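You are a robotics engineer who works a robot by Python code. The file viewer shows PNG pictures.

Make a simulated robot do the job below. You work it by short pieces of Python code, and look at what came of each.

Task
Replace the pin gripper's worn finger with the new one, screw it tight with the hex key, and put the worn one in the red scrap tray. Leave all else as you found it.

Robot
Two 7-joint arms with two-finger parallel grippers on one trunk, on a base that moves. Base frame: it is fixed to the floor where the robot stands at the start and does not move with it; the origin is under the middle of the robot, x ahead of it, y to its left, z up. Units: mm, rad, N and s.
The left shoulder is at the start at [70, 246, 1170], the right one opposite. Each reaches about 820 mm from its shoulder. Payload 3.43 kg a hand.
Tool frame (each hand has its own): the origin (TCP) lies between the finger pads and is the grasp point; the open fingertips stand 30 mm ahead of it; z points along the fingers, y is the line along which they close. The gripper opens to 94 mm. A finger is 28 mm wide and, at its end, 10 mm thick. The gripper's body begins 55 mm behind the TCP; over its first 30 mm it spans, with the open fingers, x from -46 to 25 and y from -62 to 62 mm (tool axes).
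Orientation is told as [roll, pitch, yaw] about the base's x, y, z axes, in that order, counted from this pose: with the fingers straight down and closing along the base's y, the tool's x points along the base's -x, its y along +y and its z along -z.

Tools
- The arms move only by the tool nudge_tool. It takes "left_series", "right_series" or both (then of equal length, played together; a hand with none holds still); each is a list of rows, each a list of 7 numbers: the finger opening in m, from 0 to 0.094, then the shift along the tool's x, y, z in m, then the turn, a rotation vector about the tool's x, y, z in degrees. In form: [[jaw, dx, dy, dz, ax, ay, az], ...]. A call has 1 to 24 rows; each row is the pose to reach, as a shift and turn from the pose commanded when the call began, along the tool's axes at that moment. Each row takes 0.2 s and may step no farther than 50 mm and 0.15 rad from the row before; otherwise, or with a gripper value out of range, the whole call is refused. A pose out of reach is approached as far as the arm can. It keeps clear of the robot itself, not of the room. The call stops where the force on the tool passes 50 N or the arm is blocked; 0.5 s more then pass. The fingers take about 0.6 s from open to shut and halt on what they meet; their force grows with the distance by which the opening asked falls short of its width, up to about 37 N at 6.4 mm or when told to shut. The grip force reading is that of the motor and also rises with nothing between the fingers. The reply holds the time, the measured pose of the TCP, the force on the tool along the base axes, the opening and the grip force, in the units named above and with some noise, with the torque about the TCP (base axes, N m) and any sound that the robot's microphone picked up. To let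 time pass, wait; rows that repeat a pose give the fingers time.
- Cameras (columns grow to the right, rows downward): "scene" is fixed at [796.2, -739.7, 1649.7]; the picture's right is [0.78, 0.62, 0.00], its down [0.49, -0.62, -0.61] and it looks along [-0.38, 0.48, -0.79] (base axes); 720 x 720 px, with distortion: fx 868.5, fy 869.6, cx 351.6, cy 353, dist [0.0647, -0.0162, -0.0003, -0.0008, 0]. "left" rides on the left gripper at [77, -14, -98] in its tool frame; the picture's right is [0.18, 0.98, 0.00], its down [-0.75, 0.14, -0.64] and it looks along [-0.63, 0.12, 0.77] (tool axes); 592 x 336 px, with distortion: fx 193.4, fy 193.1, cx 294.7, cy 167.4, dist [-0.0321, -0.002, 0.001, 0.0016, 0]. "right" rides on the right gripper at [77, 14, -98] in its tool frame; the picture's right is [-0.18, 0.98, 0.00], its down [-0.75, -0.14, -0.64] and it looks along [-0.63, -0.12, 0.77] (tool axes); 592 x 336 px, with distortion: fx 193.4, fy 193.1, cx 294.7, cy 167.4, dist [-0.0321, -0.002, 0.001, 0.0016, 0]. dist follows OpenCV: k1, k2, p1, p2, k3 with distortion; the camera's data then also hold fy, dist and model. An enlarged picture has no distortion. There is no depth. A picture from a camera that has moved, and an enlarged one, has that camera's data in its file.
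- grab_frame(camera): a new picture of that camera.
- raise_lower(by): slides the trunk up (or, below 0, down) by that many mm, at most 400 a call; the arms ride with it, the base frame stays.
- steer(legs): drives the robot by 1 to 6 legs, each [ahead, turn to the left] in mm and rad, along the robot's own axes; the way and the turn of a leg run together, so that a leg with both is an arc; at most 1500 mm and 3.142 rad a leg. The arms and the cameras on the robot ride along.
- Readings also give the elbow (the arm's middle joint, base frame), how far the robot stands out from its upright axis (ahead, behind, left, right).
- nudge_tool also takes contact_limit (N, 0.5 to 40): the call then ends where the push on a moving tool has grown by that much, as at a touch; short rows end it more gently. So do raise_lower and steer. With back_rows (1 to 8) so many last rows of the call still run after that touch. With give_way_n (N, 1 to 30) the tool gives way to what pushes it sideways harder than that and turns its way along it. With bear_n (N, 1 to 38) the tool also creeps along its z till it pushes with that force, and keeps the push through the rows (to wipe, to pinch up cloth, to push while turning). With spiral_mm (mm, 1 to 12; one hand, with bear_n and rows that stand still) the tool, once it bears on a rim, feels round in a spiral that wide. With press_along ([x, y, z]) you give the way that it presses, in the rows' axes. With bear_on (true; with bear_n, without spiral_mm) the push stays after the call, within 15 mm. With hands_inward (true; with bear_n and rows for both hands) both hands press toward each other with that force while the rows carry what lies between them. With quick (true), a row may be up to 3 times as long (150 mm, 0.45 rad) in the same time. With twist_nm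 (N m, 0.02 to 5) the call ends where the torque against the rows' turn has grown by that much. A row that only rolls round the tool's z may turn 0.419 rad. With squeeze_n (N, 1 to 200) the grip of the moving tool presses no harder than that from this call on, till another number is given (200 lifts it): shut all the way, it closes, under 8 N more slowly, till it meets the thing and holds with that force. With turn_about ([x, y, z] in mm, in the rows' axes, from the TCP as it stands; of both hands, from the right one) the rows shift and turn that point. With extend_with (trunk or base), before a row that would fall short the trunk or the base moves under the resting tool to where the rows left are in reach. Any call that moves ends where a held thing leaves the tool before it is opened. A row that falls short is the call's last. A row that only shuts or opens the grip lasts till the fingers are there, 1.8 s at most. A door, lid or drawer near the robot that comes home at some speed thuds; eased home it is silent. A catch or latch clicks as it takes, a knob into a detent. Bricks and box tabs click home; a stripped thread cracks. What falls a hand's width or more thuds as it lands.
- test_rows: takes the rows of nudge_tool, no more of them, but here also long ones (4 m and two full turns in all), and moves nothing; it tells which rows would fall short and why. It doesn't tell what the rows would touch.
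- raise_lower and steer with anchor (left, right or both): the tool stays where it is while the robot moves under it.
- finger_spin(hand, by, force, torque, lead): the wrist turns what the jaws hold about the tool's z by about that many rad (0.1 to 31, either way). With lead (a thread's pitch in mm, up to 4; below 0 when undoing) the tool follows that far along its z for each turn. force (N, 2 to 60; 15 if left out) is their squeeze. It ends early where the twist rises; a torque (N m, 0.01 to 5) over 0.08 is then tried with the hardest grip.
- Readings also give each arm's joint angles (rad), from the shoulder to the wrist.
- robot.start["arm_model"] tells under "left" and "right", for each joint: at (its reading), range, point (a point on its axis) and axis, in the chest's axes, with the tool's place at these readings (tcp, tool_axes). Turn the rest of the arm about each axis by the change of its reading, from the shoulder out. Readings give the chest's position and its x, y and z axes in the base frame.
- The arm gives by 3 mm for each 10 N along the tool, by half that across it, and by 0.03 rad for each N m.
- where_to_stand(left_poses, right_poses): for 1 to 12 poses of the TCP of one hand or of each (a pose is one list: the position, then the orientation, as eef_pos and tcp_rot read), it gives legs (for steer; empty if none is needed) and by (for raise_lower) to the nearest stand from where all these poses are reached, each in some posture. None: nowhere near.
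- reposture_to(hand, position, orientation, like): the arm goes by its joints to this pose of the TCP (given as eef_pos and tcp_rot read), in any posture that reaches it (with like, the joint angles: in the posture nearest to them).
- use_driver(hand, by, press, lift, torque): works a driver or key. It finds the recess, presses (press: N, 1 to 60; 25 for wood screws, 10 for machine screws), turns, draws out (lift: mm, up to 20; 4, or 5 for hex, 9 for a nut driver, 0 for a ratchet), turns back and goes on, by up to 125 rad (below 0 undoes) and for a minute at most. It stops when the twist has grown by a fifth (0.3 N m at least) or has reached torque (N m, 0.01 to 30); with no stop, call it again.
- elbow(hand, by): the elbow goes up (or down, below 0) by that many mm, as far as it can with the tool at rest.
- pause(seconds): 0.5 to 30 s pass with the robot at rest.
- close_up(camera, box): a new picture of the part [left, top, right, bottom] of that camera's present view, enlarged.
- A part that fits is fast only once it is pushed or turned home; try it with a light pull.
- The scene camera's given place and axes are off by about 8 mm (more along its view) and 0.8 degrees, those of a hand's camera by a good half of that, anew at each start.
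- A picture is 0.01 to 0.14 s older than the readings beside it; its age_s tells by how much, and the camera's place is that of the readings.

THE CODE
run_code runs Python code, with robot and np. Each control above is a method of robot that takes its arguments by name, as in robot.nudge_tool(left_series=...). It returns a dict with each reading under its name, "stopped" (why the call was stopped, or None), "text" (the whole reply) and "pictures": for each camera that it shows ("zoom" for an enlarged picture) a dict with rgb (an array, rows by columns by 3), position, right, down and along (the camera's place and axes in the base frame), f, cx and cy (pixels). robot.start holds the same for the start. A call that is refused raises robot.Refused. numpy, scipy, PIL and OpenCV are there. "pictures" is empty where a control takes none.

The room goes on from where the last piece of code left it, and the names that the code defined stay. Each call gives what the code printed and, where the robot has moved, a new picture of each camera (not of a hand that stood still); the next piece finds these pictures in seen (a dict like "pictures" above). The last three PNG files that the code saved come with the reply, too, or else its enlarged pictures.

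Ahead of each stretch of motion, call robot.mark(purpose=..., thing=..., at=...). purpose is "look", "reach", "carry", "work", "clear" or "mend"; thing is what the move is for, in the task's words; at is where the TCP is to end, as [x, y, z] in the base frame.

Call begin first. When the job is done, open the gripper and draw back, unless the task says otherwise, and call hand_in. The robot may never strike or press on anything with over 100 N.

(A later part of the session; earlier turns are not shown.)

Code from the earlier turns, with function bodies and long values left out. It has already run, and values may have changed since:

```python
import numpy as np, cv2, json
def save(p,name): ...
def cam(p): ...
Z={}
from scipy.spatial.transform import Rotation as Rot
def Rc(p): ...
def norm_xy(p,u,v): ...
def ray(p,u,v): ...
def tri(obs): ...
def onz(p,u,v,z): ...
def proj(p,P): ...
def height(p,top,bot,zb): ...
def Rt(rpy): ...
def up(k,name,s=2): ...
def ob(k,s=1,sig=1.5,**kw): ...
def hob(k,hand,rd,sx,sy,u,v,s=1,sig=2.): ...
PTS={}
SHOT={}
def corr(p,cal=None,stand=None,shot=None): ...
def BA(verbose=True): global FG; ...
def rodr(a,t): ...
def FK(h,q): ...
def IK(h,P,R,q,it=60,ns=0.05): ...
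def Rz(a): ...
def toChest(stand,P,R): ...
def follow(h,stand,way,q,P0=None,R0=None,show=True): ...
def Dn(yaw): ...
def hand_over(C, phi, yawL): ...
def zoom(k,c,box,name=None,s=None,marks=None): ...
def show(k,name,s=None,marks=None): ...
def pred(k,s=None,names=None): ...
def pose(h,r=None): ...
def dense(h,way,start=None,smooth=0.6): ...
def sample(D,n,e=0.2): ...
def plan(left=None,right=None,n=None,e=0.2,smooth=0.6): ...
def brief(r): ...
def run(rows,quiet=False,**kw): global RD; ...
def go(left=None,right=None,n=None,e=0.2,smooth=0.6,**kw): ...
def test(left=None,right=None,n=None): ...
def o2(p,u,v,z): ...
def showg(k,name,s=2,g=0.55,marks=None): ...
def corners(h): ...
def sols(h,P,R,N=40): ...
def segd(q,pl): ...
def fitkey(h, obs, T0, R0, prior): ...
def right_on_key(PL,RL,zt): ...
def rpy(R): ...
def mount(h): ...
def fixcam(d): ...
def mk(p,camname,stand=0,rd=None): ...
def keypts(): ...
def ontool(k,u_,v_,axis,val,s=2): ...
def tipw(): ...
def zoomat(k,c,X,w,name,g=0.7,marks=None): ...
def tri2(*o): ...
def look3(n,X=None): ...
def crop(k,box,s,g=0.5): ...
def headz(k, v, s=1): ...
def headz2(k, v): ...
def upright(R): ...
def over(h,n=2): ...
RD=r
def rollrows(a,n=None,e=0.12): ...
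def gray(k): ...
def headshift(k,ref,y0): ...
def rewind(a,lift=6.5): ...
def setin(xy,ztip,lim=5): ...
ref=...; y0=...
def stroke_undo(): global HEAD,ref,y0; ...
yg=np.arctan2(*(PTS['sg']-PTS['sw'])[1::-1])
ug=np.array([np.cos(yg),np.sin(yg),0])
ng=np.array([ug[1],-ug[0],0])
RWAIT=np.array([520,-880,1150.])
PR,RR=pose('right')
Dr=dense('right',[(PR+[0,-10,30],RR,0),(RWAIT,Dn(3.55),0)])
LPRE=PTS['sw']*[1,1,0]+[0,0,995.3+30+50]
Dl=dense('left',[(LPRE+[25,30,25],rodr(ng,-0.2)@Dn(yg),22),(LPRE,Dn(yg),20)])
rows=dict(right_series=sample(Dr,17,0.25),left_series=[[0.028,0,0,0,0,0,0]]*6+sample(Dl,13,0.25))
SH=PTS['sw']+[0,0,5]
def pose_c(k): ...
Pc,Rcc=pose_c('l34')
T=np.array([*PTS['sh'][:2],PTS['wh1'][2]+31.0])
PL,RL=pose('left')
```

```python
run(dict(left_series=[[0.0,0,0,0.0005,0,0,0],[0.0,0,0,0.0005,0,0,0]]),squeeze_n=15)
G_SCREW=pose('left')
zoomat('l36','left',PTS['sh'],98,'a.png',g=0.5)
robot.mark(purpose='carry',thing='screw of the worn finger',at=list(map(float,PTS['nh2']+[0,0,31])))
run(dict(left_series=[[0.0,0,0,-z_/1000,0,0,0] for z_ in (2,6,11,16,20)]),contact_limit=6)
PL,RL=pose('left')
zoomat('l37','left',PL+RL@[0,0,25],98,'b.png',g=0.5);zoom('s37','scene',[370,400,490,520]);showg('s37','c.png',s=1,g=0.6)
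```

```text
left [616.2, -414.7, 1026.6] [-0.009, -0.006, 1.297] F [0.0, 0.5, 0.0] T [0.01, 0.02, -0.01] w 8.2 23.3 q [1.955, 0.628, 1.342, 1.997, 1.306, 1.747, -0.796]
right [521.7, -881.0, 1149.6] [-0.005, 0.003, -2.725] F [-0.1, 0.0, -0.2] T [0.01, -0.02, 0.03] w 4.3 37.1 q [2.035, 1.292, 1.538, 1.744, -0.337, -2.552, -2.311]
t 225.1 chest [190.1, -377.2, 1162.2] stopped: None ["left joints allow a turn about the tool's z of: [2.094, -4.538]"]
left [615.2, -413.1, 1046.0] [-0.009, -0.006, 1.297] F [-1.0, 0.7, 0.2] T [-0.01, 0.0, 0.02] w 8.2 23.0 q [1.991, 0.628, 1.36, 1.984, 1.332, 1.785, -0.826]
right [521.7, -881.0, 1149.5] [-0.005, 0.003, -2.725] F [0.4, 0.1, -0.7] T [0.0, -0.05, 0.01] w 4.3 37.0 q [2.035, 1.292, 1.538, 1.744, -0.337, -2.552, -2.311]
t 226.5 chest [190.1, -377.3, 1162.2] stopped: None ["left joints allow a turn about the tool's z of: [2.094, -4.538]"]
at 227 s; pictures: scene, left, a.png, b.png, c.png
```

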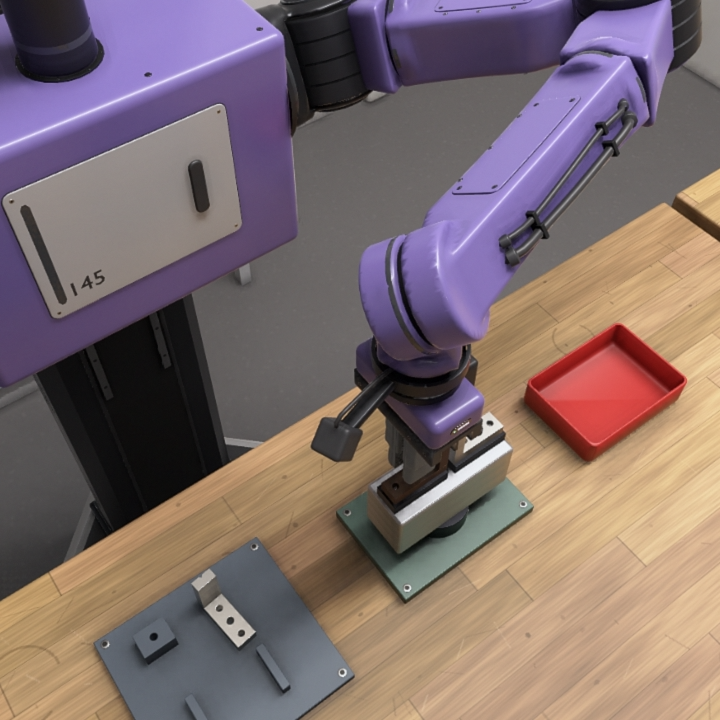

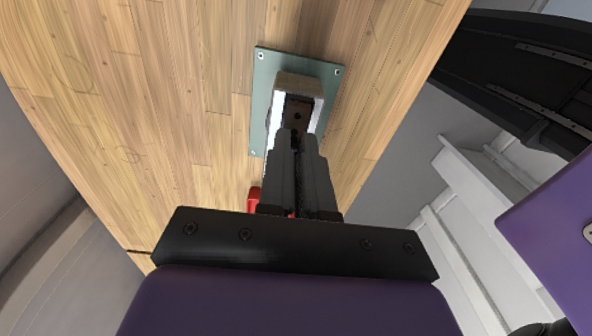

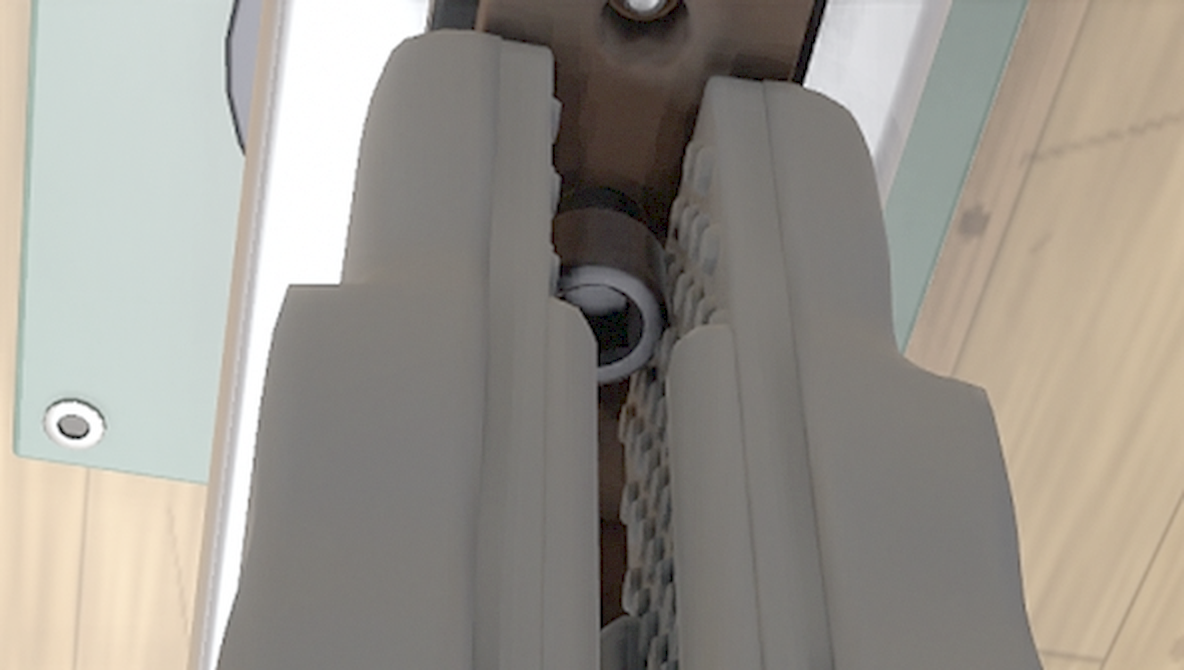

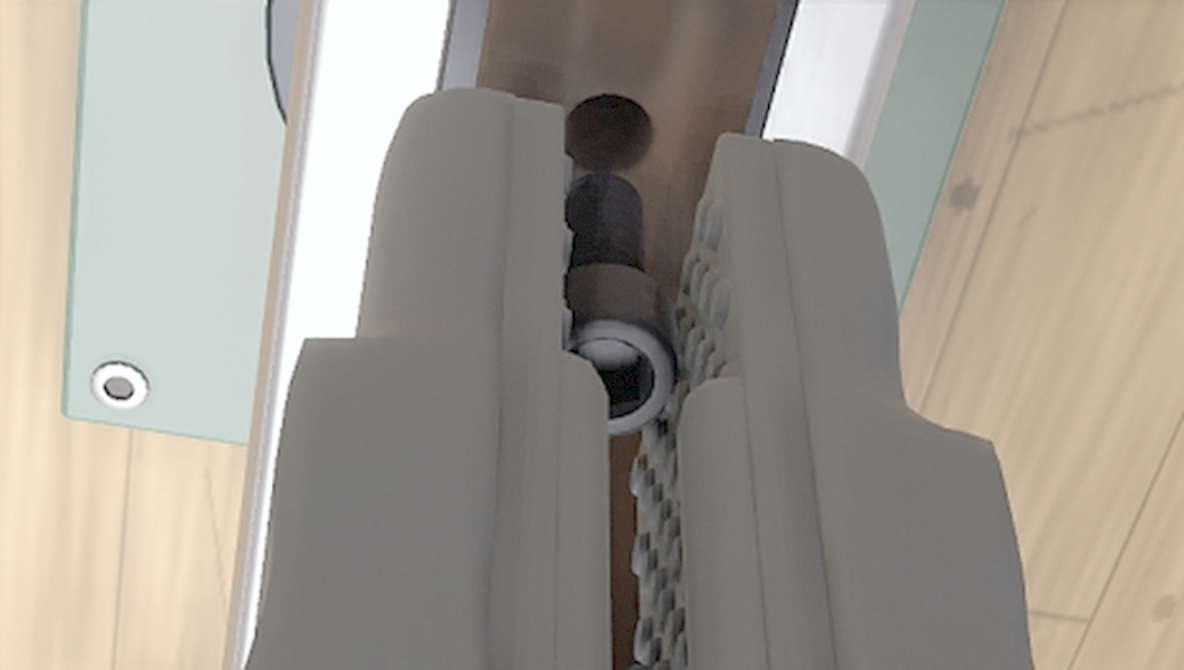

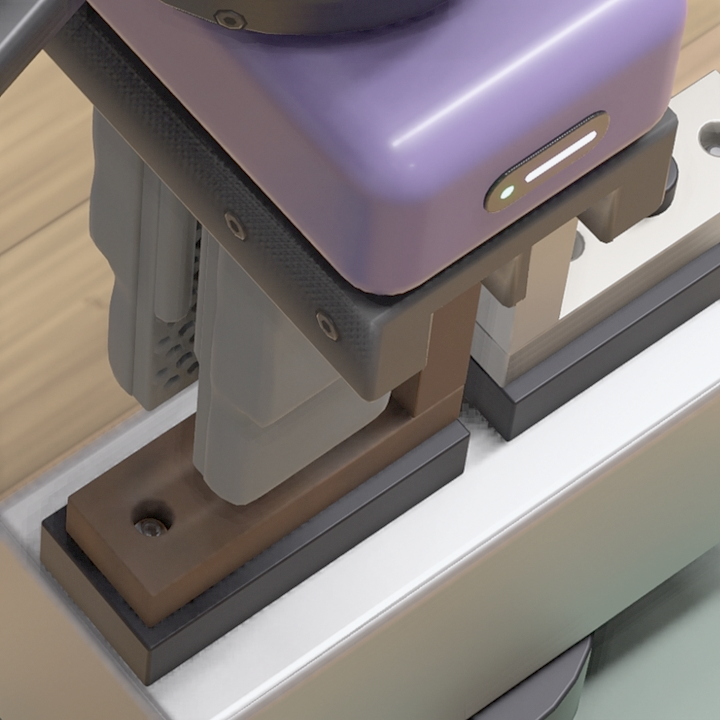

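```python
print('head',ontool('l37',612,377,2,20.3),'tip',ontool('l37',606,211,2,40.3),ontool('l37',606,211,0,0.),'head35',ontool('l35',600,349,2,20.8))
un=PTS['nh3']-PTS['nh1'];un/=np.linalg.norm(un);yn=np.arctan2(un[1],un[0])+np.pi;print(yn)
NH=(PTS['nh1']+PTS['nh2']+PTS['nh3'])/3
go(left=[(PL-ug*40+[0,0,8],RL,0),(NH+[3,5,100],Dn(yn-0.15),0),(NH+[0,0,40.3+10],Dn(yn),0)],n=19)
PL,RL=pose('left')
zoomat('l38','left',PL+RL@[0,0,38],98,'a.png',g=0.6,marks=[PTS['nh2'],PTS['nh3']]);zoomat('s38','scene',NH+[0,0,15],120,'b.png',marks=[PL+RL@[0,0,40.3],NH])
```

```text
head [ 0.39  0.45 20.3 ] tip [ 0.29  0.21 40.3 ] [ 0.    0.26 40.78] head35 [-0.08  0.48 20.8 ]
2.998086993310383
left [545.9, -581.9, 949.4] [-0.001, -0.005, 2.996] F [-0.3, 0.4, -0.1] T [0.0, 0.02, 0.0] w 8.2 23.1 q [1.625, 0.042, 1.449, 1.599, 1.089, 1.745, 1.134]
right [521.8, -881.3, 1149.4] [-0.005, 0.003, -2.725] F [0.4, 0.1, -1.1] T [-0.03, 0.01, 0.04] w 4.3 37.0 q [1.939, 1.297, 1.639, 1.751, -0.335, -2.58, -2.283]
t 231.0 chest [191.3, -378.2, 1165.4] stopped: None ["left joints allow a turn about the tool's z of: [4.189, -2.793]"]
at 231 s; pictures: scene, left, a.png, b.png
```

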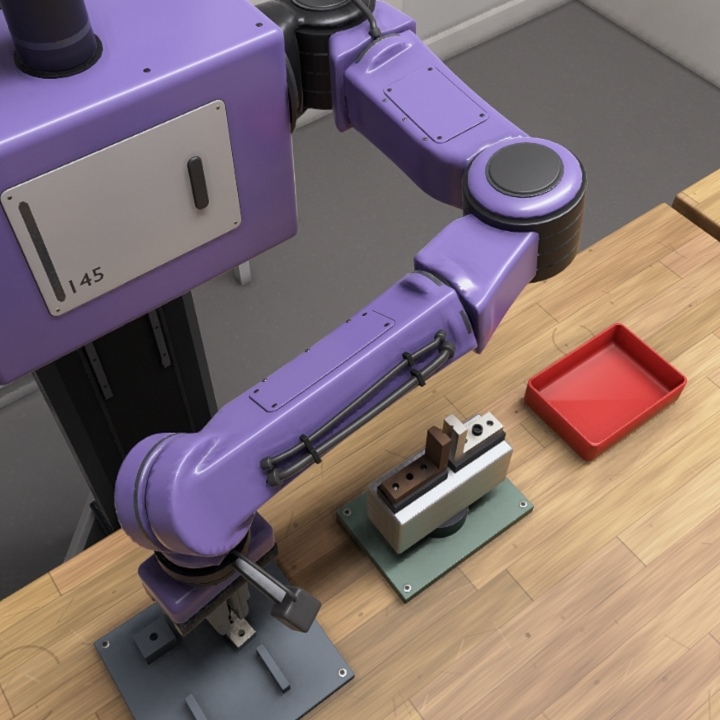

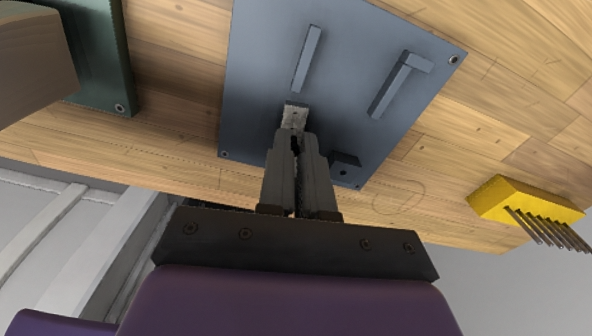

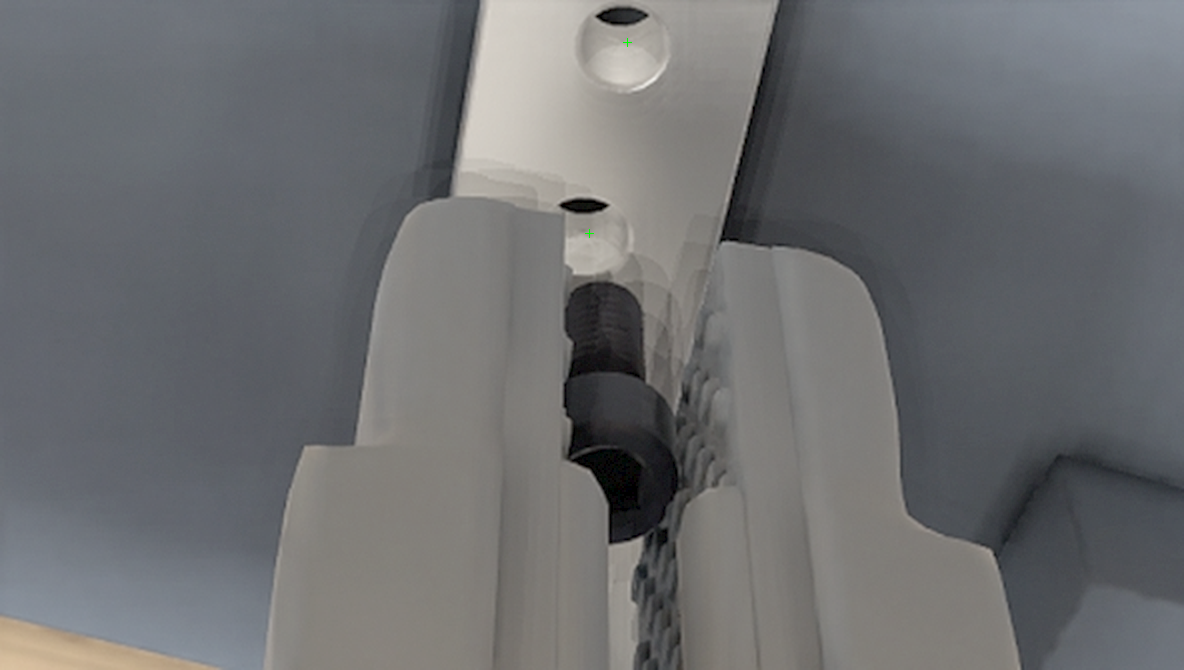

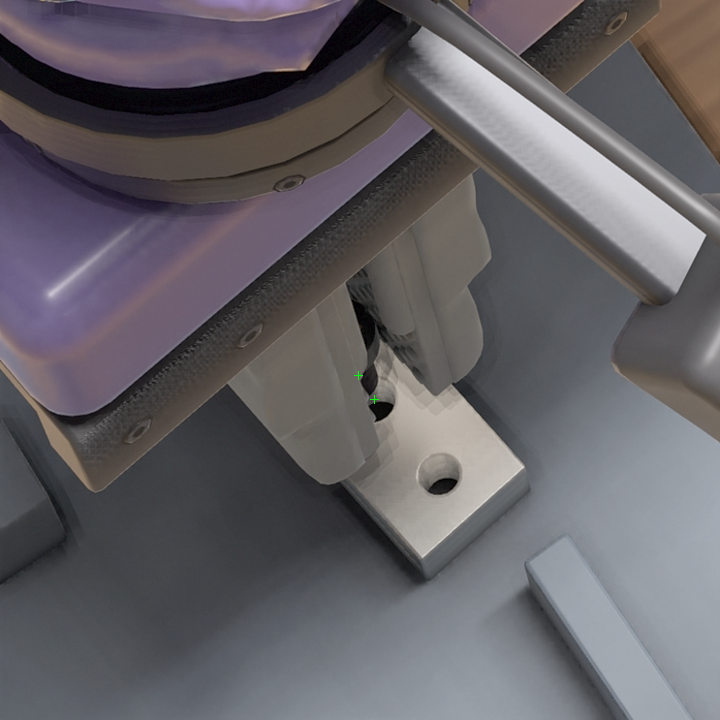

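```python
zl=PL[2]-PTS['nh2'][2]
h2=ontool('l38',586,238,2,zl);h3=ontool('l38',623,50,2,zl);print(h2,h3,RL.T@(NH-PL))
d=np.array([(h2[0]+h3[0]-15.6)/2-0.3,h2[1]-0.25]);print(d)
dz=PL[2]-929.7
rows=[[0,d[0]/1000,d[1]/1000,z_/1000,0,0,0] for z_ in (3,7,9.5)]
run(dict(left_series=rows))
PL,RL=pose('left')
zoomat('l39','left',PL+RL@[0,0,38],98,'a.png',g=0.8);zoomat('s39','scene',NH+[0,0,15],120,'b.png')
```

```text
[-0.2  -1.15 52.04] [15.11 -1.27 52.04] [ 0.21 -1.08 52.04]
[-0.65 -1.4 ]
left [545.5, -579.8, 939.8] [-0.001, -0.005, 2.995] F [0.4, 0.4, 0.3] T [-0.01, 0.02, 0.0] w 8.2 22.7 q [1.611, 0.047, 1.438, 1.606, 1.079, 1.73, 1.145]
right [521.8, -881.1, 1149.5] [-0.005, 0.003, -2.725] F [0.4, -0.2, -0.5] T [-0.01, 0.02, -0.02] w 4.3 36.4 q [1.939, 1.297, 1.639, 1.751, -0.335, -2.58, -2.283]
t 231.9 chest [191.3, -378.0, 1165.4] stopped: None ["left joints allow a turn about the tool's z of: [4.189, -2.793]"]
at 232 s; pictures: scene, left, a.png, b.png
```

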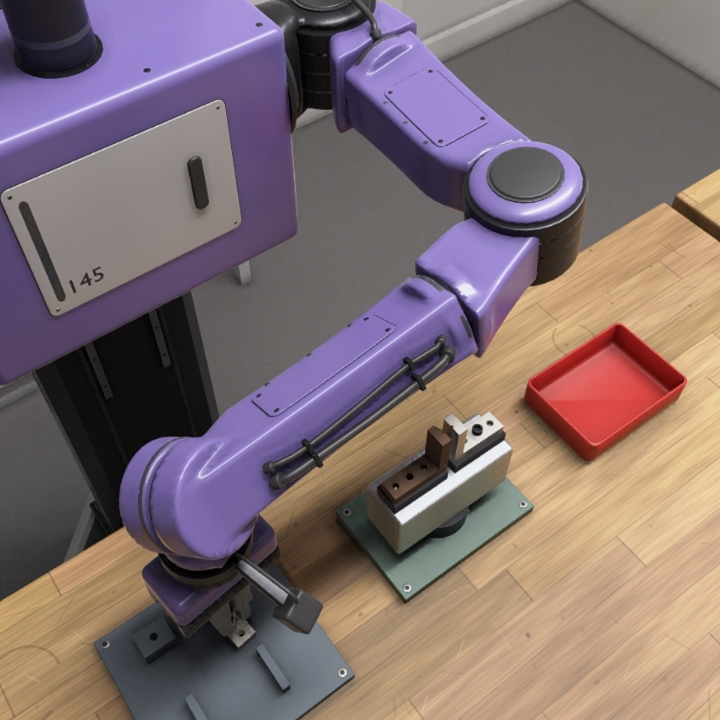

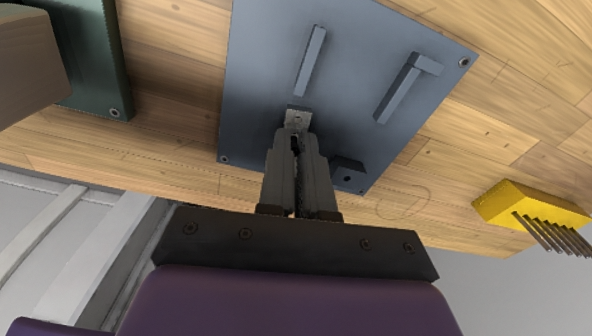

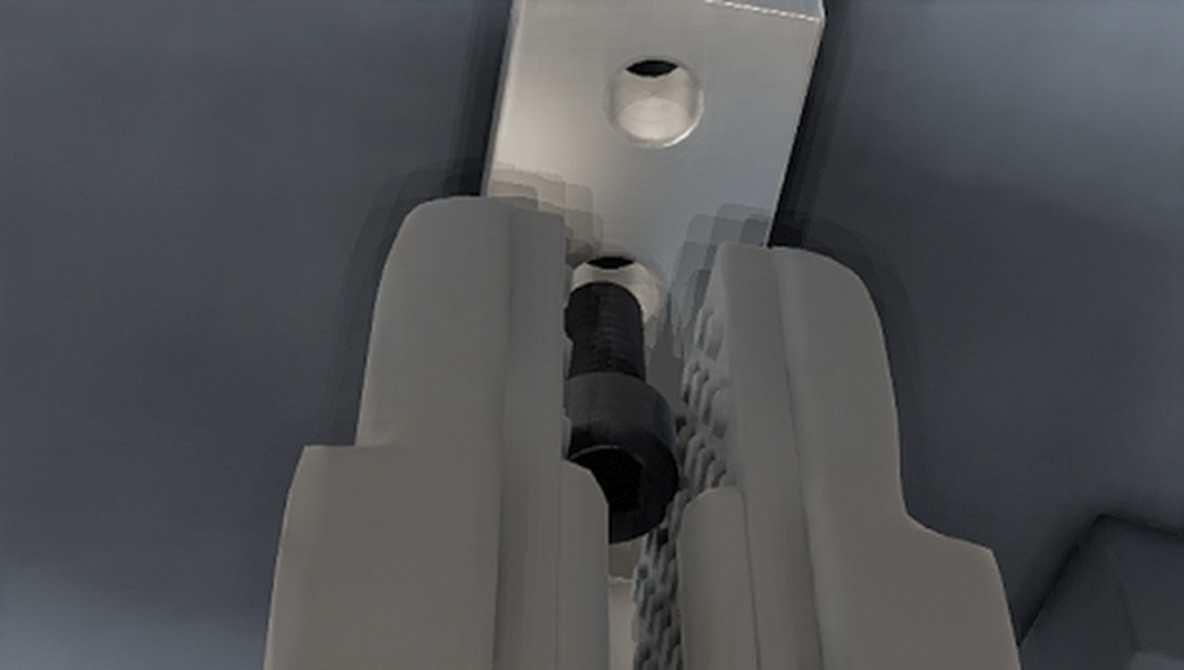

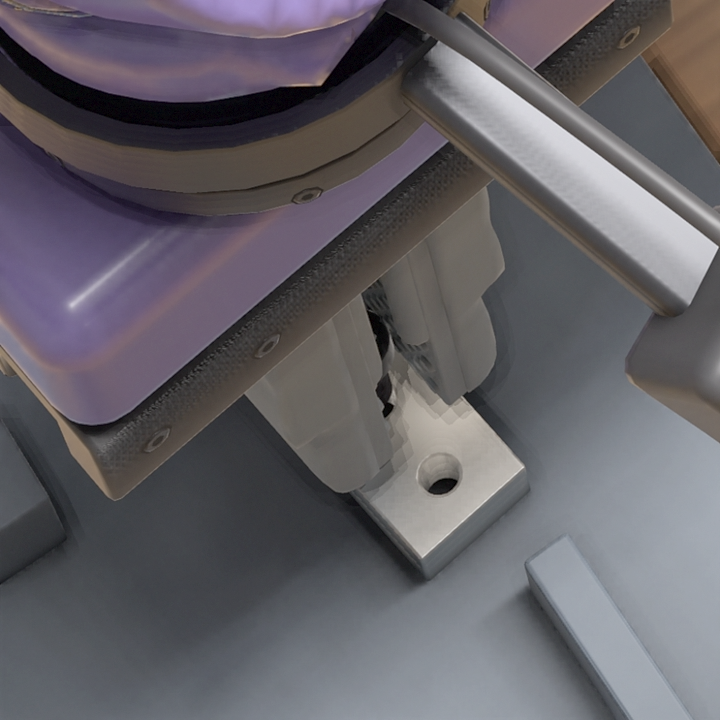

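```python
zl=PL[2]-PTS['nh2'][2]
h2=ontool('l39',615,299,2,zl);h3=ontool('l39',655,103,2,zl);print(h2,h3)
d=np.array([(h2[0]+h3[0]-15.6)/2-0.3,h2[1]-0.25])*0.8;print(d)
dz=PL[2]-929.5
run(dict(left_series=[[0,d[0]/1000,d[1]/1000,z_/1000,0,0,0] for z_ in (0.7,2.5,5,8,dz)]),contact_limit=2.5)
PL,RL=pose('left')
zoomat('l40','left',PL+RL@[0,0,38],98,'a.png',g=0.8)
```

```text
[ 0.74  0.79 42.44] [16.22  0.59 42.44]
[0.3  0.43]
left [546.2, -581.1, 930.7] [-0.001, -0.005, 2.996] F [0.9, 0.1, 0.5] T [0.04, 0.01, -0.03] w 8.2 23.1 q [1.592, 0.042, 1.426, 1.597, 1.068, 1.714, 1.15]
right [521.7, -881.0, 1149.5] [-0.005, 0.003, -2.725] F [0.0, 0.2, -0.3] T [-0.02, -0.03, 0.01] w 4.3 37.1 q [1.939, 1.297, 1.639, 1.751, -0.335, -2.58, -2.283]
t 233.8 chest [191.2, -377.9, 1165.4] stopped: stopped in row 5 (left hand): the force on the tool changed by as much as was asked; the commanded pose now lies on the row's line, as far along as the tool got ["left joints allow a turn about the tool's z of: [4.189, -2.793]", "stopped in row 5 (left hand): the force on the tool changed by as much as was asked; the commanded pose now lies on the row's line, as far along as the tool got"]
at 234 s; pictures: scene, left, a.png
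```

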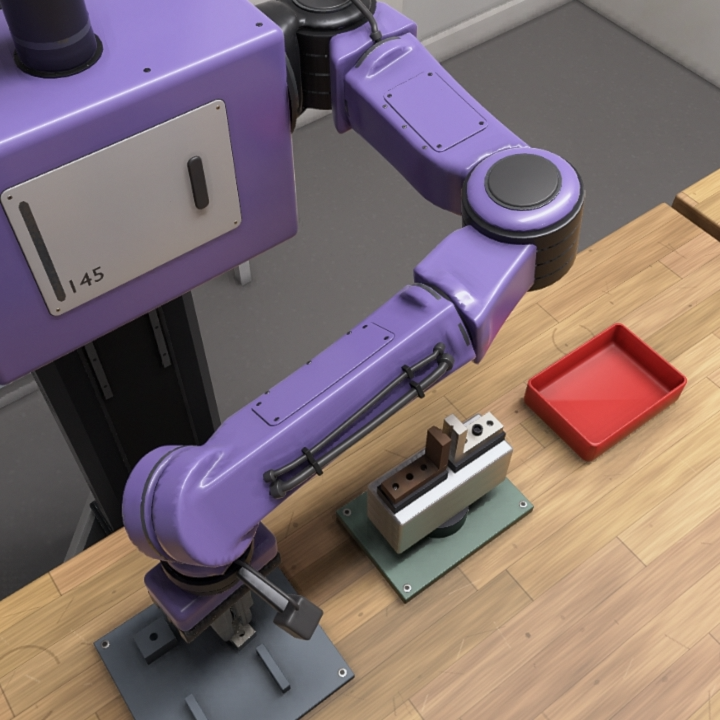

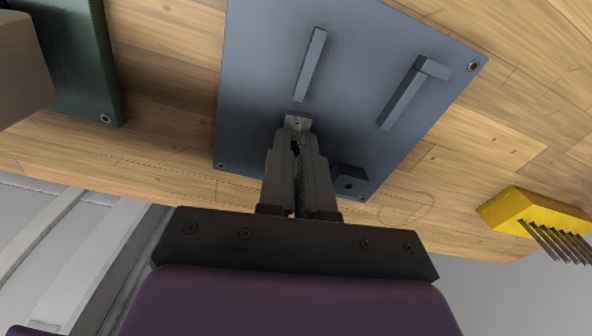

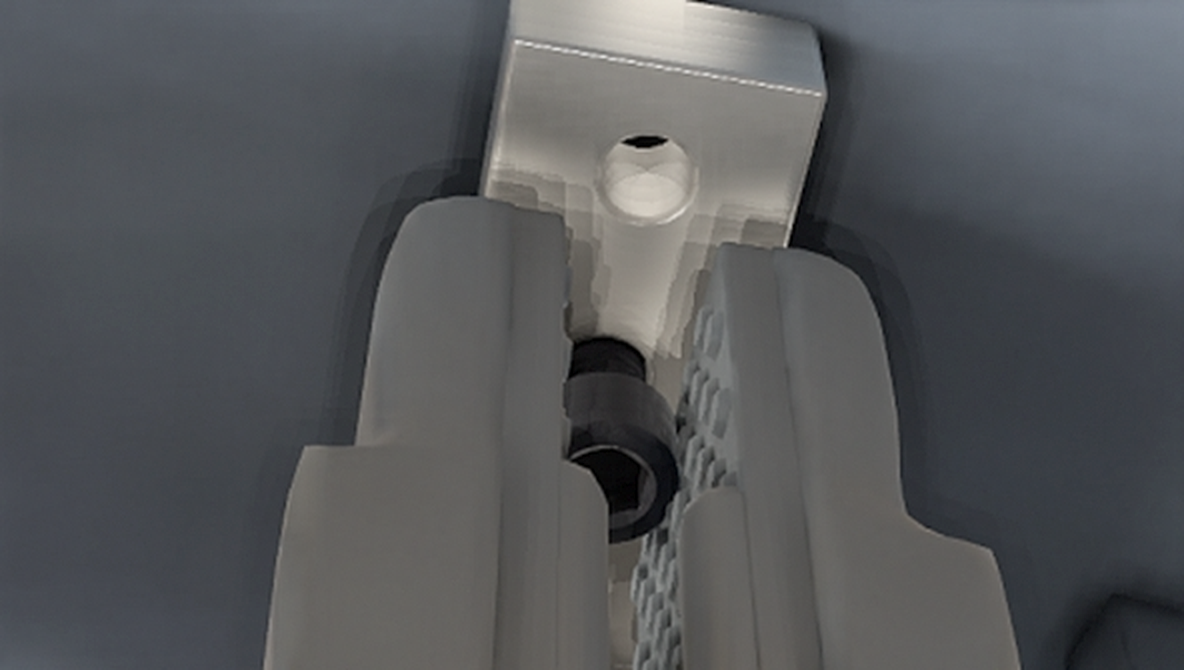

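```python
SA=np.array([*((PTS['wh1']+PTS['wh2'])/2)[:2],PTS['wh1'][2]]);print(SA)
GW=SA+ug*26+[0,0,25.5]
robot.mark(purpose='clear',thing='screw',at=list(map(float,PL+[0,0,50])))
run(dict(left_series=[[0.013,0,0,0,0,0,0],[0.017,0,0,0,0,0,0],[0.018,0,0,-0.001,0,0,0]]),quiet=True,squeeze_n=200)
PL,RL=pose('left')
robot.mark(purpose='reach',thing='worn finger',at=list(map(float,GW)))
go(left=[(PL+[2,0,62],RL,22),(np.array([596,-475,1078.]),Dn(yg+0.45),32),(GW+[0,0,52],Dn(yg),32)],n=19)
zoomat('l41','left',SA+ug*12+[0,0,15],130,'a.png',g=0.6,marks=[PTS['wh1'],PTS['wh2'],PTS['wt1'],PTS['wt2']]);zoomat('s41','scene',NH+[0,0,15],120,'b.png',marks=[PTS['nh1'],PTS['nh3']])
```

```text
[ 615.55 -413.32  995.52]
left [621.6, -388.8, 1071.8] [0.002, 0.002, 1.289] F [-1.0, 0.1, -0.4] T [0.02, -0.02, 0.0] w 31.5 0.1 q [2.03, 0.712, 1.372, 2.004, 1.346, 1.848, -0.92]
right [521.8, -881.2, 1149.4] [-0.005, 0.003, -2.725] F [0.3, -0.5, -0.1] T [-0.02, 0.0, 0.06] w 4.3 36.7 q [1.939, 1.297, 1.639, 1.751, -0.335, -2.58, -2.283]
t 239.6 chest [191.3, -378.1, 1165.4] stopped: None ["left joints allow a turn about the tool's z of: [2.094, -4.014]"]
at 240 s; pictures: scene, left, a.png, b.png
```

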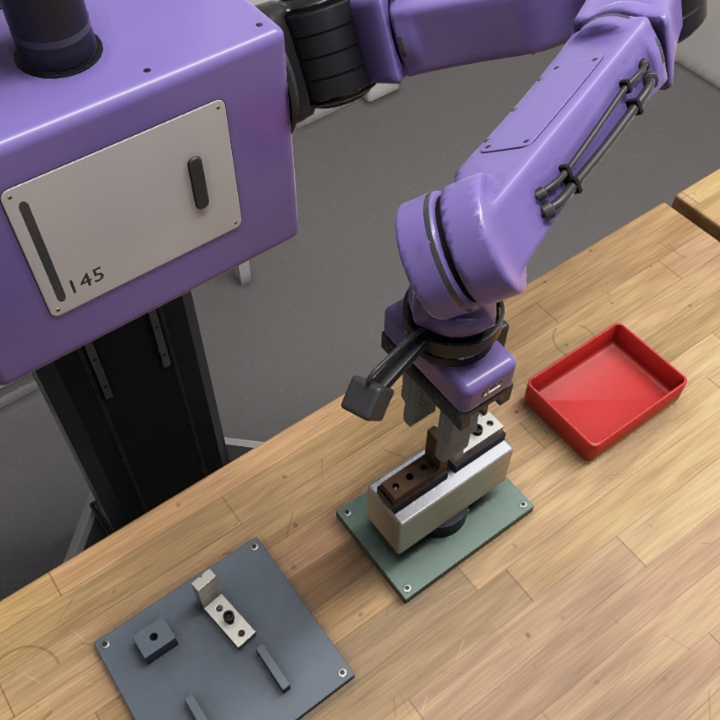

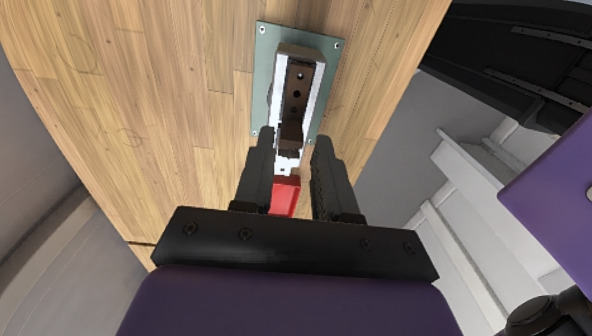

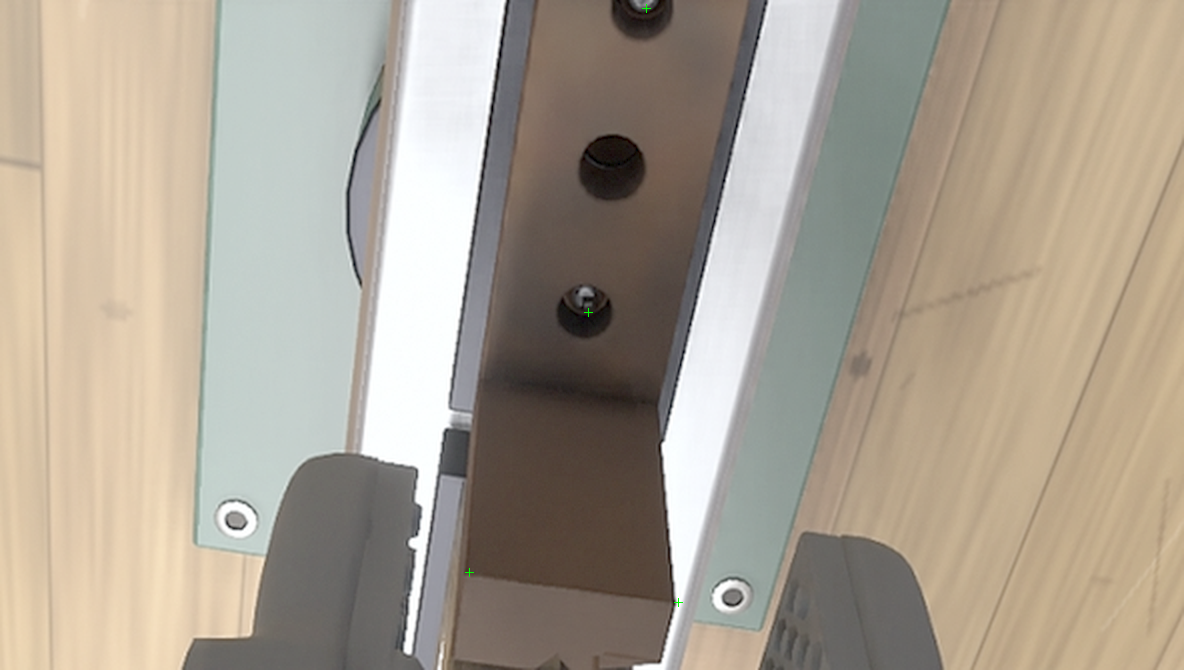

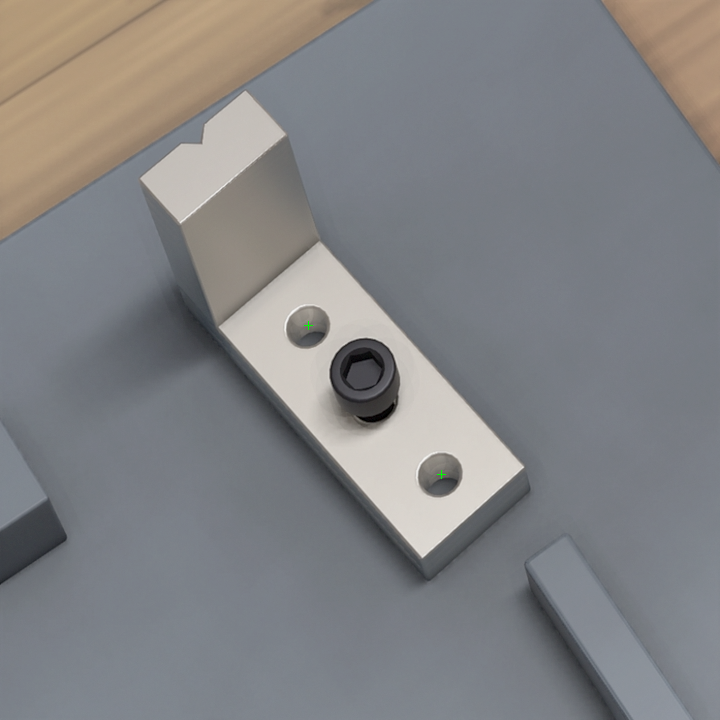

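```python
ob('l41',2,wh1=(641,9),wh2=(584,310),wt1=(465,573),wt2=(675,601),gb_fl=(236,519),gb_nl=(732,596))
BA(False);Pc,_=pose_c('l41');PL,RL=pose('left');print(Pc-PL)
SA=np.array([*((PTS['wh1']+PTS['wh2'])/2)[:2],PTS['wh1'][2]]);GW=SA+ug*26+[0,0,25.5];print(SA,GW)
go(left=[(GW+PL-Pc,Dn(yg),29)],n=5,contact_limit=6)
if not RD['stopped']:
    zoom('l42','left',[235,70,365,144]);showg('l42','a.png',g=0.55)
    run(dict(left_series=[[0.0,0,0,0,0,0,0],[0.0,0,0,0,0,0,0]]),squeeze_n=28)
    G_WORN=pose('left')
    zoom('l43','left',[235,70,365,144]);showg('l43','b.png',g=0.55)
    zoom('s43','scene',[370,400,490,520]);showg('s43','c.png',s=1,g=0.7)
```

```text
[-0.26  0.03 -0.01]
[ 615.61 -413.34  995.54] [ 622.74 -388.34 1021.04]
left [622.3, -389.3, 1021.1] [0.001, 0.002, 1.294] F [-0.4, -0.2, 0.5] T [0.0, -0.04, 0.01] w 29.4 0.0 q [1.941, 0.719, 1.323, 2.04, 1.285, 1.74, -0.843]
right [521.7, -881.1, 1149.5] [-0.005, 0.003, -2.725] F [-0.1, -0.2, -0.7] T [0.03, 0.02, -0.02] w 4.3 37.2 q [1.939, 1.297, 1.639, 1.751, -0.335, -2.58, -2.283]
t 242.3 chest [191.3, -378.0, 1165.4] stopped: None ["left joints allow a turn about the tool's z of: [2.094, -4.538]"]
left [622.5, -389.0, 1021.1] [0.001, 0.002, 1.292] F [-1.0, -0.2, 0.5] T [-0.03, 0.05, -0.06] w 19.8 25.5 q [1.941, 0.719, 1.321, 2.039, 1.285, 1.74, -0.846]
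right [521.5, -881.0, 1149.6] [-0.005, 0.003, -2.725] F [-0.1, 0.0, -0.8] T [0.01, 0.03, 0.01] w 4.3 36.9 q [1.939, 1.297, 1.639, 1.751, -0.335, -2.58, -2.283]
t 243.3 chest [191.0, -377.9, 1165.4] stopped: None ["left joints allow a turn about the tool's z of: [2.094, -4.538]"]
at 243 s; pictures: scene, left, a.png, b.png, c.png
```

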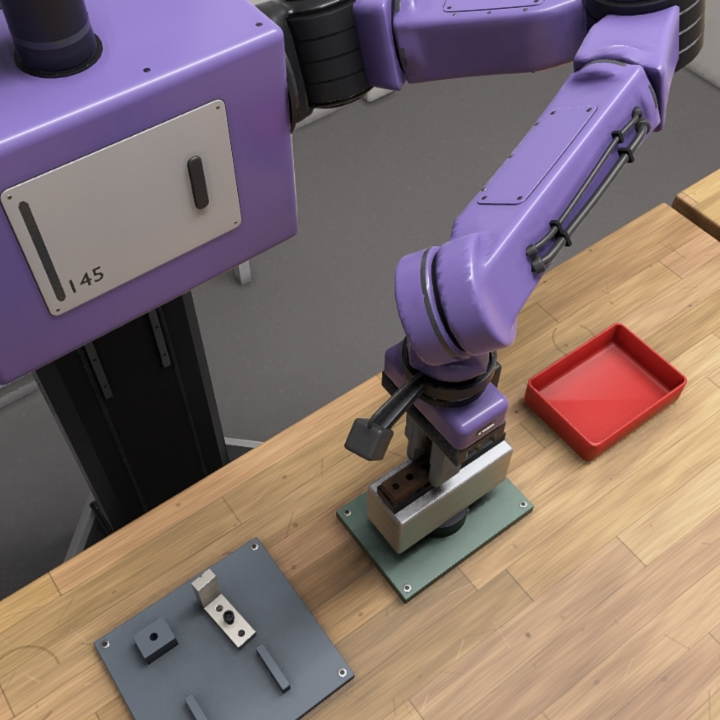

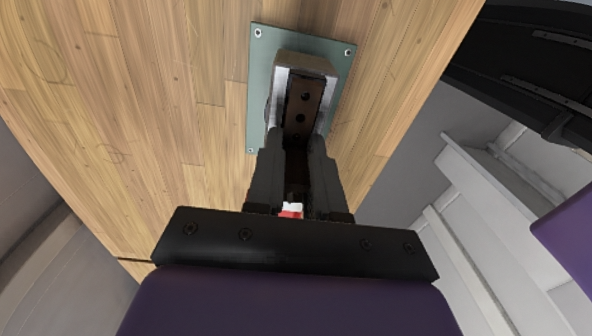

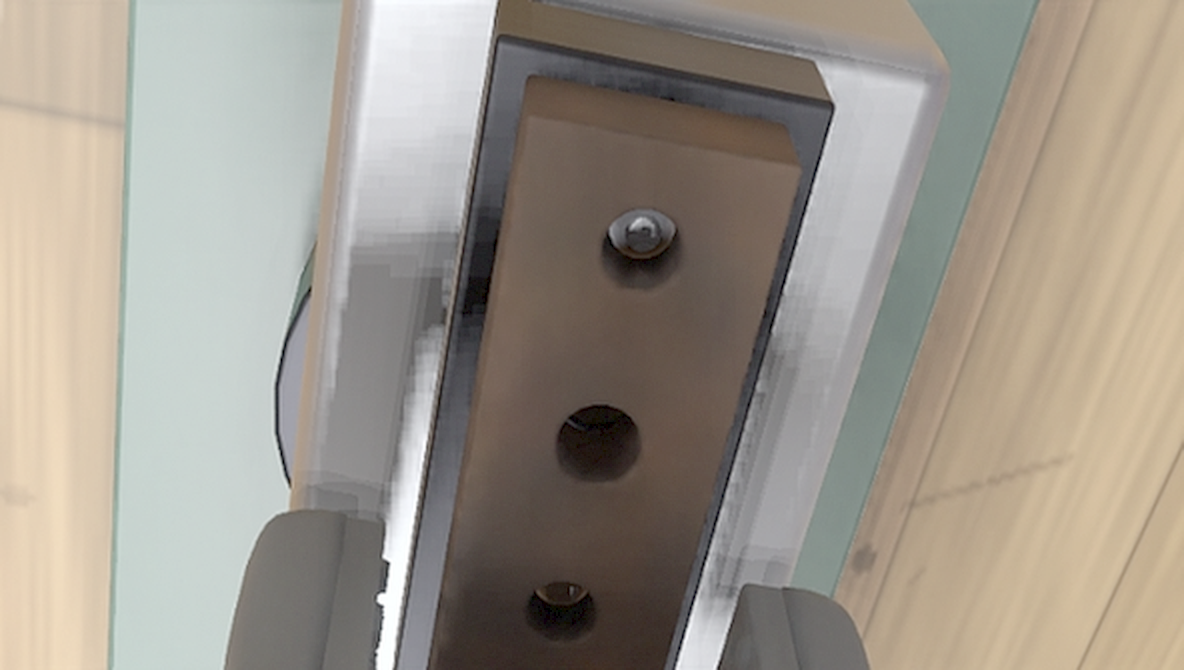

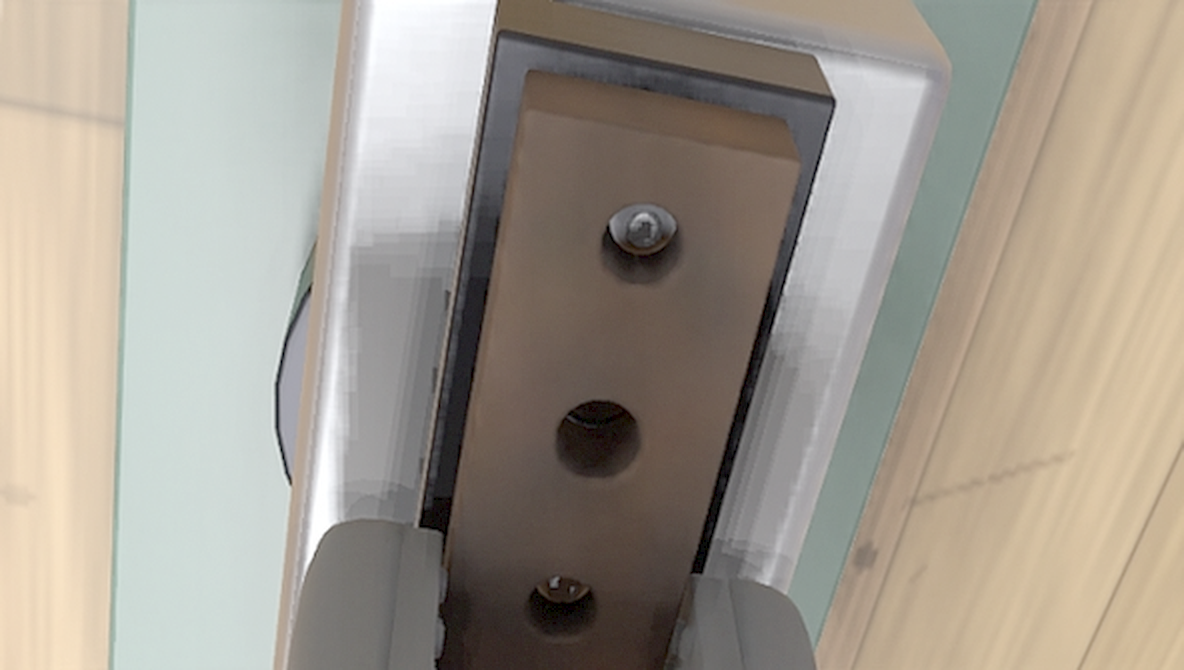

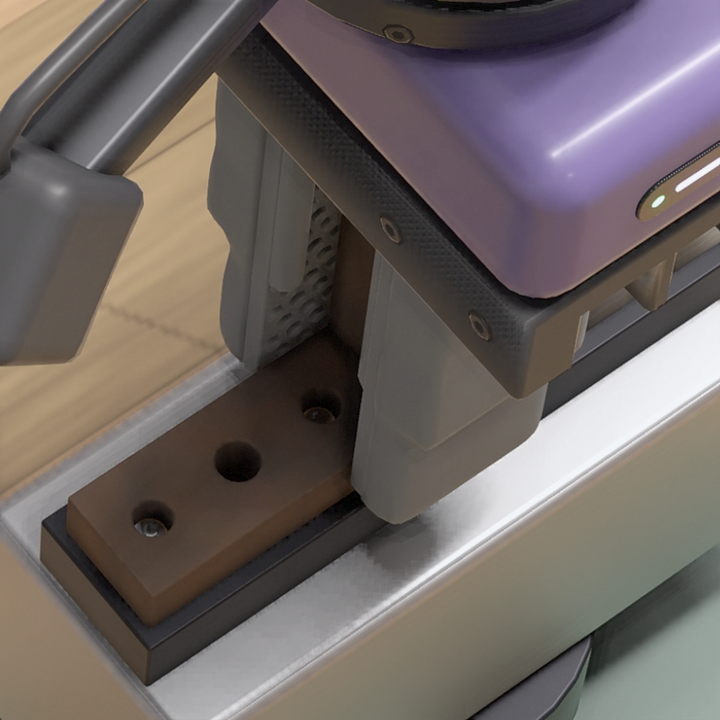

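```python
cS=corr(Z['hl2']);print('plate side',height(corr(Z['S0']),(354,681),(354,676),887.3))
print('table',tri2(('l5',2,177,558),('l9',2,191,417)),tri2(('l5',2,213,637),('l9',2,212,504)))
WS=np.array([700,-545,915.5])
robot.mark(purpose='carry',thing='worn finger',at=list(map(float,WS)))
run(dict(left_series=[[0.0,0,0,-z_/1000,0,0,0] for z_ in (1.5,4,8,13)]),contact_limit=12)
if not RD['stopped'] and RD['left_grip_width']>18:
    PL,RL=pose('left')
    zoom('l44','left',[235,55,365,129]);showg('l44','a.png',g=0.55)
    go(left=[(PL+[2,-8,14],RL,0),(np.array([680,-500,1040.]),Dn(yg),0),(WS+[0,-2,55],Dn(yg),0),(WS+[0,0,12],Dn(yg),0)],n=11)
    zoom('s44','scene',[370,400,490,520]);showg('s44','b.png',s=1,g=0.7)
```

```text
plate side (np.float64(-13.959247495245789), array([-0.02, -0.  ]))
table (array([ 714.77, -585.54,  879.76]), array([0.13, 0.13])) (array([ 716.84, -554.69,  879.9 ]), array([0.04, 0.04]))
left [623.0, -387.2, 1035.0] [0.001, 0.002, 1.294] F [0.0, -0.3, -1.0] T [0.01, -0.02, -0.03] w 19.8 25.9 q [1.969, 0.721, 1.333, 2.033, 1.304, 1.766, -0.862]
right [521.9, -880.9, 1149.5] [-0.005, 0.003, -2.725] F [-0.3, -0.3, -0.7] T [0.01, -0.02, 0.01] w 4.3 37.2 q [1.939, 1.297, 1.639, 1.751, -0.335, -2.58, -2.283]
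t 244.8 chest [191.4, -377.8, 1165.4] stopped: None ["left joints allow a turn about the tool's z of: [2.094, -4.538]"]
left [700.1, -546.4, 928.3] [0.001, 0.002, 1.294] F [0.3, 0.0, -1.6] T [-0.01, 0.0, 0.0] w 19.8 25.4 q [1.672, 0.12, 1.292, 1.248, 1.276, 1.611, -0.965]
right [521.9, -881.1, 1149.5] [-0.005, 0.003, -2.725] F [0.2, 1.0, 0.0] T [0.0, -0.02, 0.02] w 4.3 37.6 q [1.946, 1.293, 1.635, 1.747, -0.326, -2.587, -2.276]
t 247.4 chest [191.2, -378.1, 1164.0] stopped: None ["left joints allow a turn about the tool's z of: [1.92, -5.061]"]
at 247 s; pictures: scene, left, a.png, b.png
```

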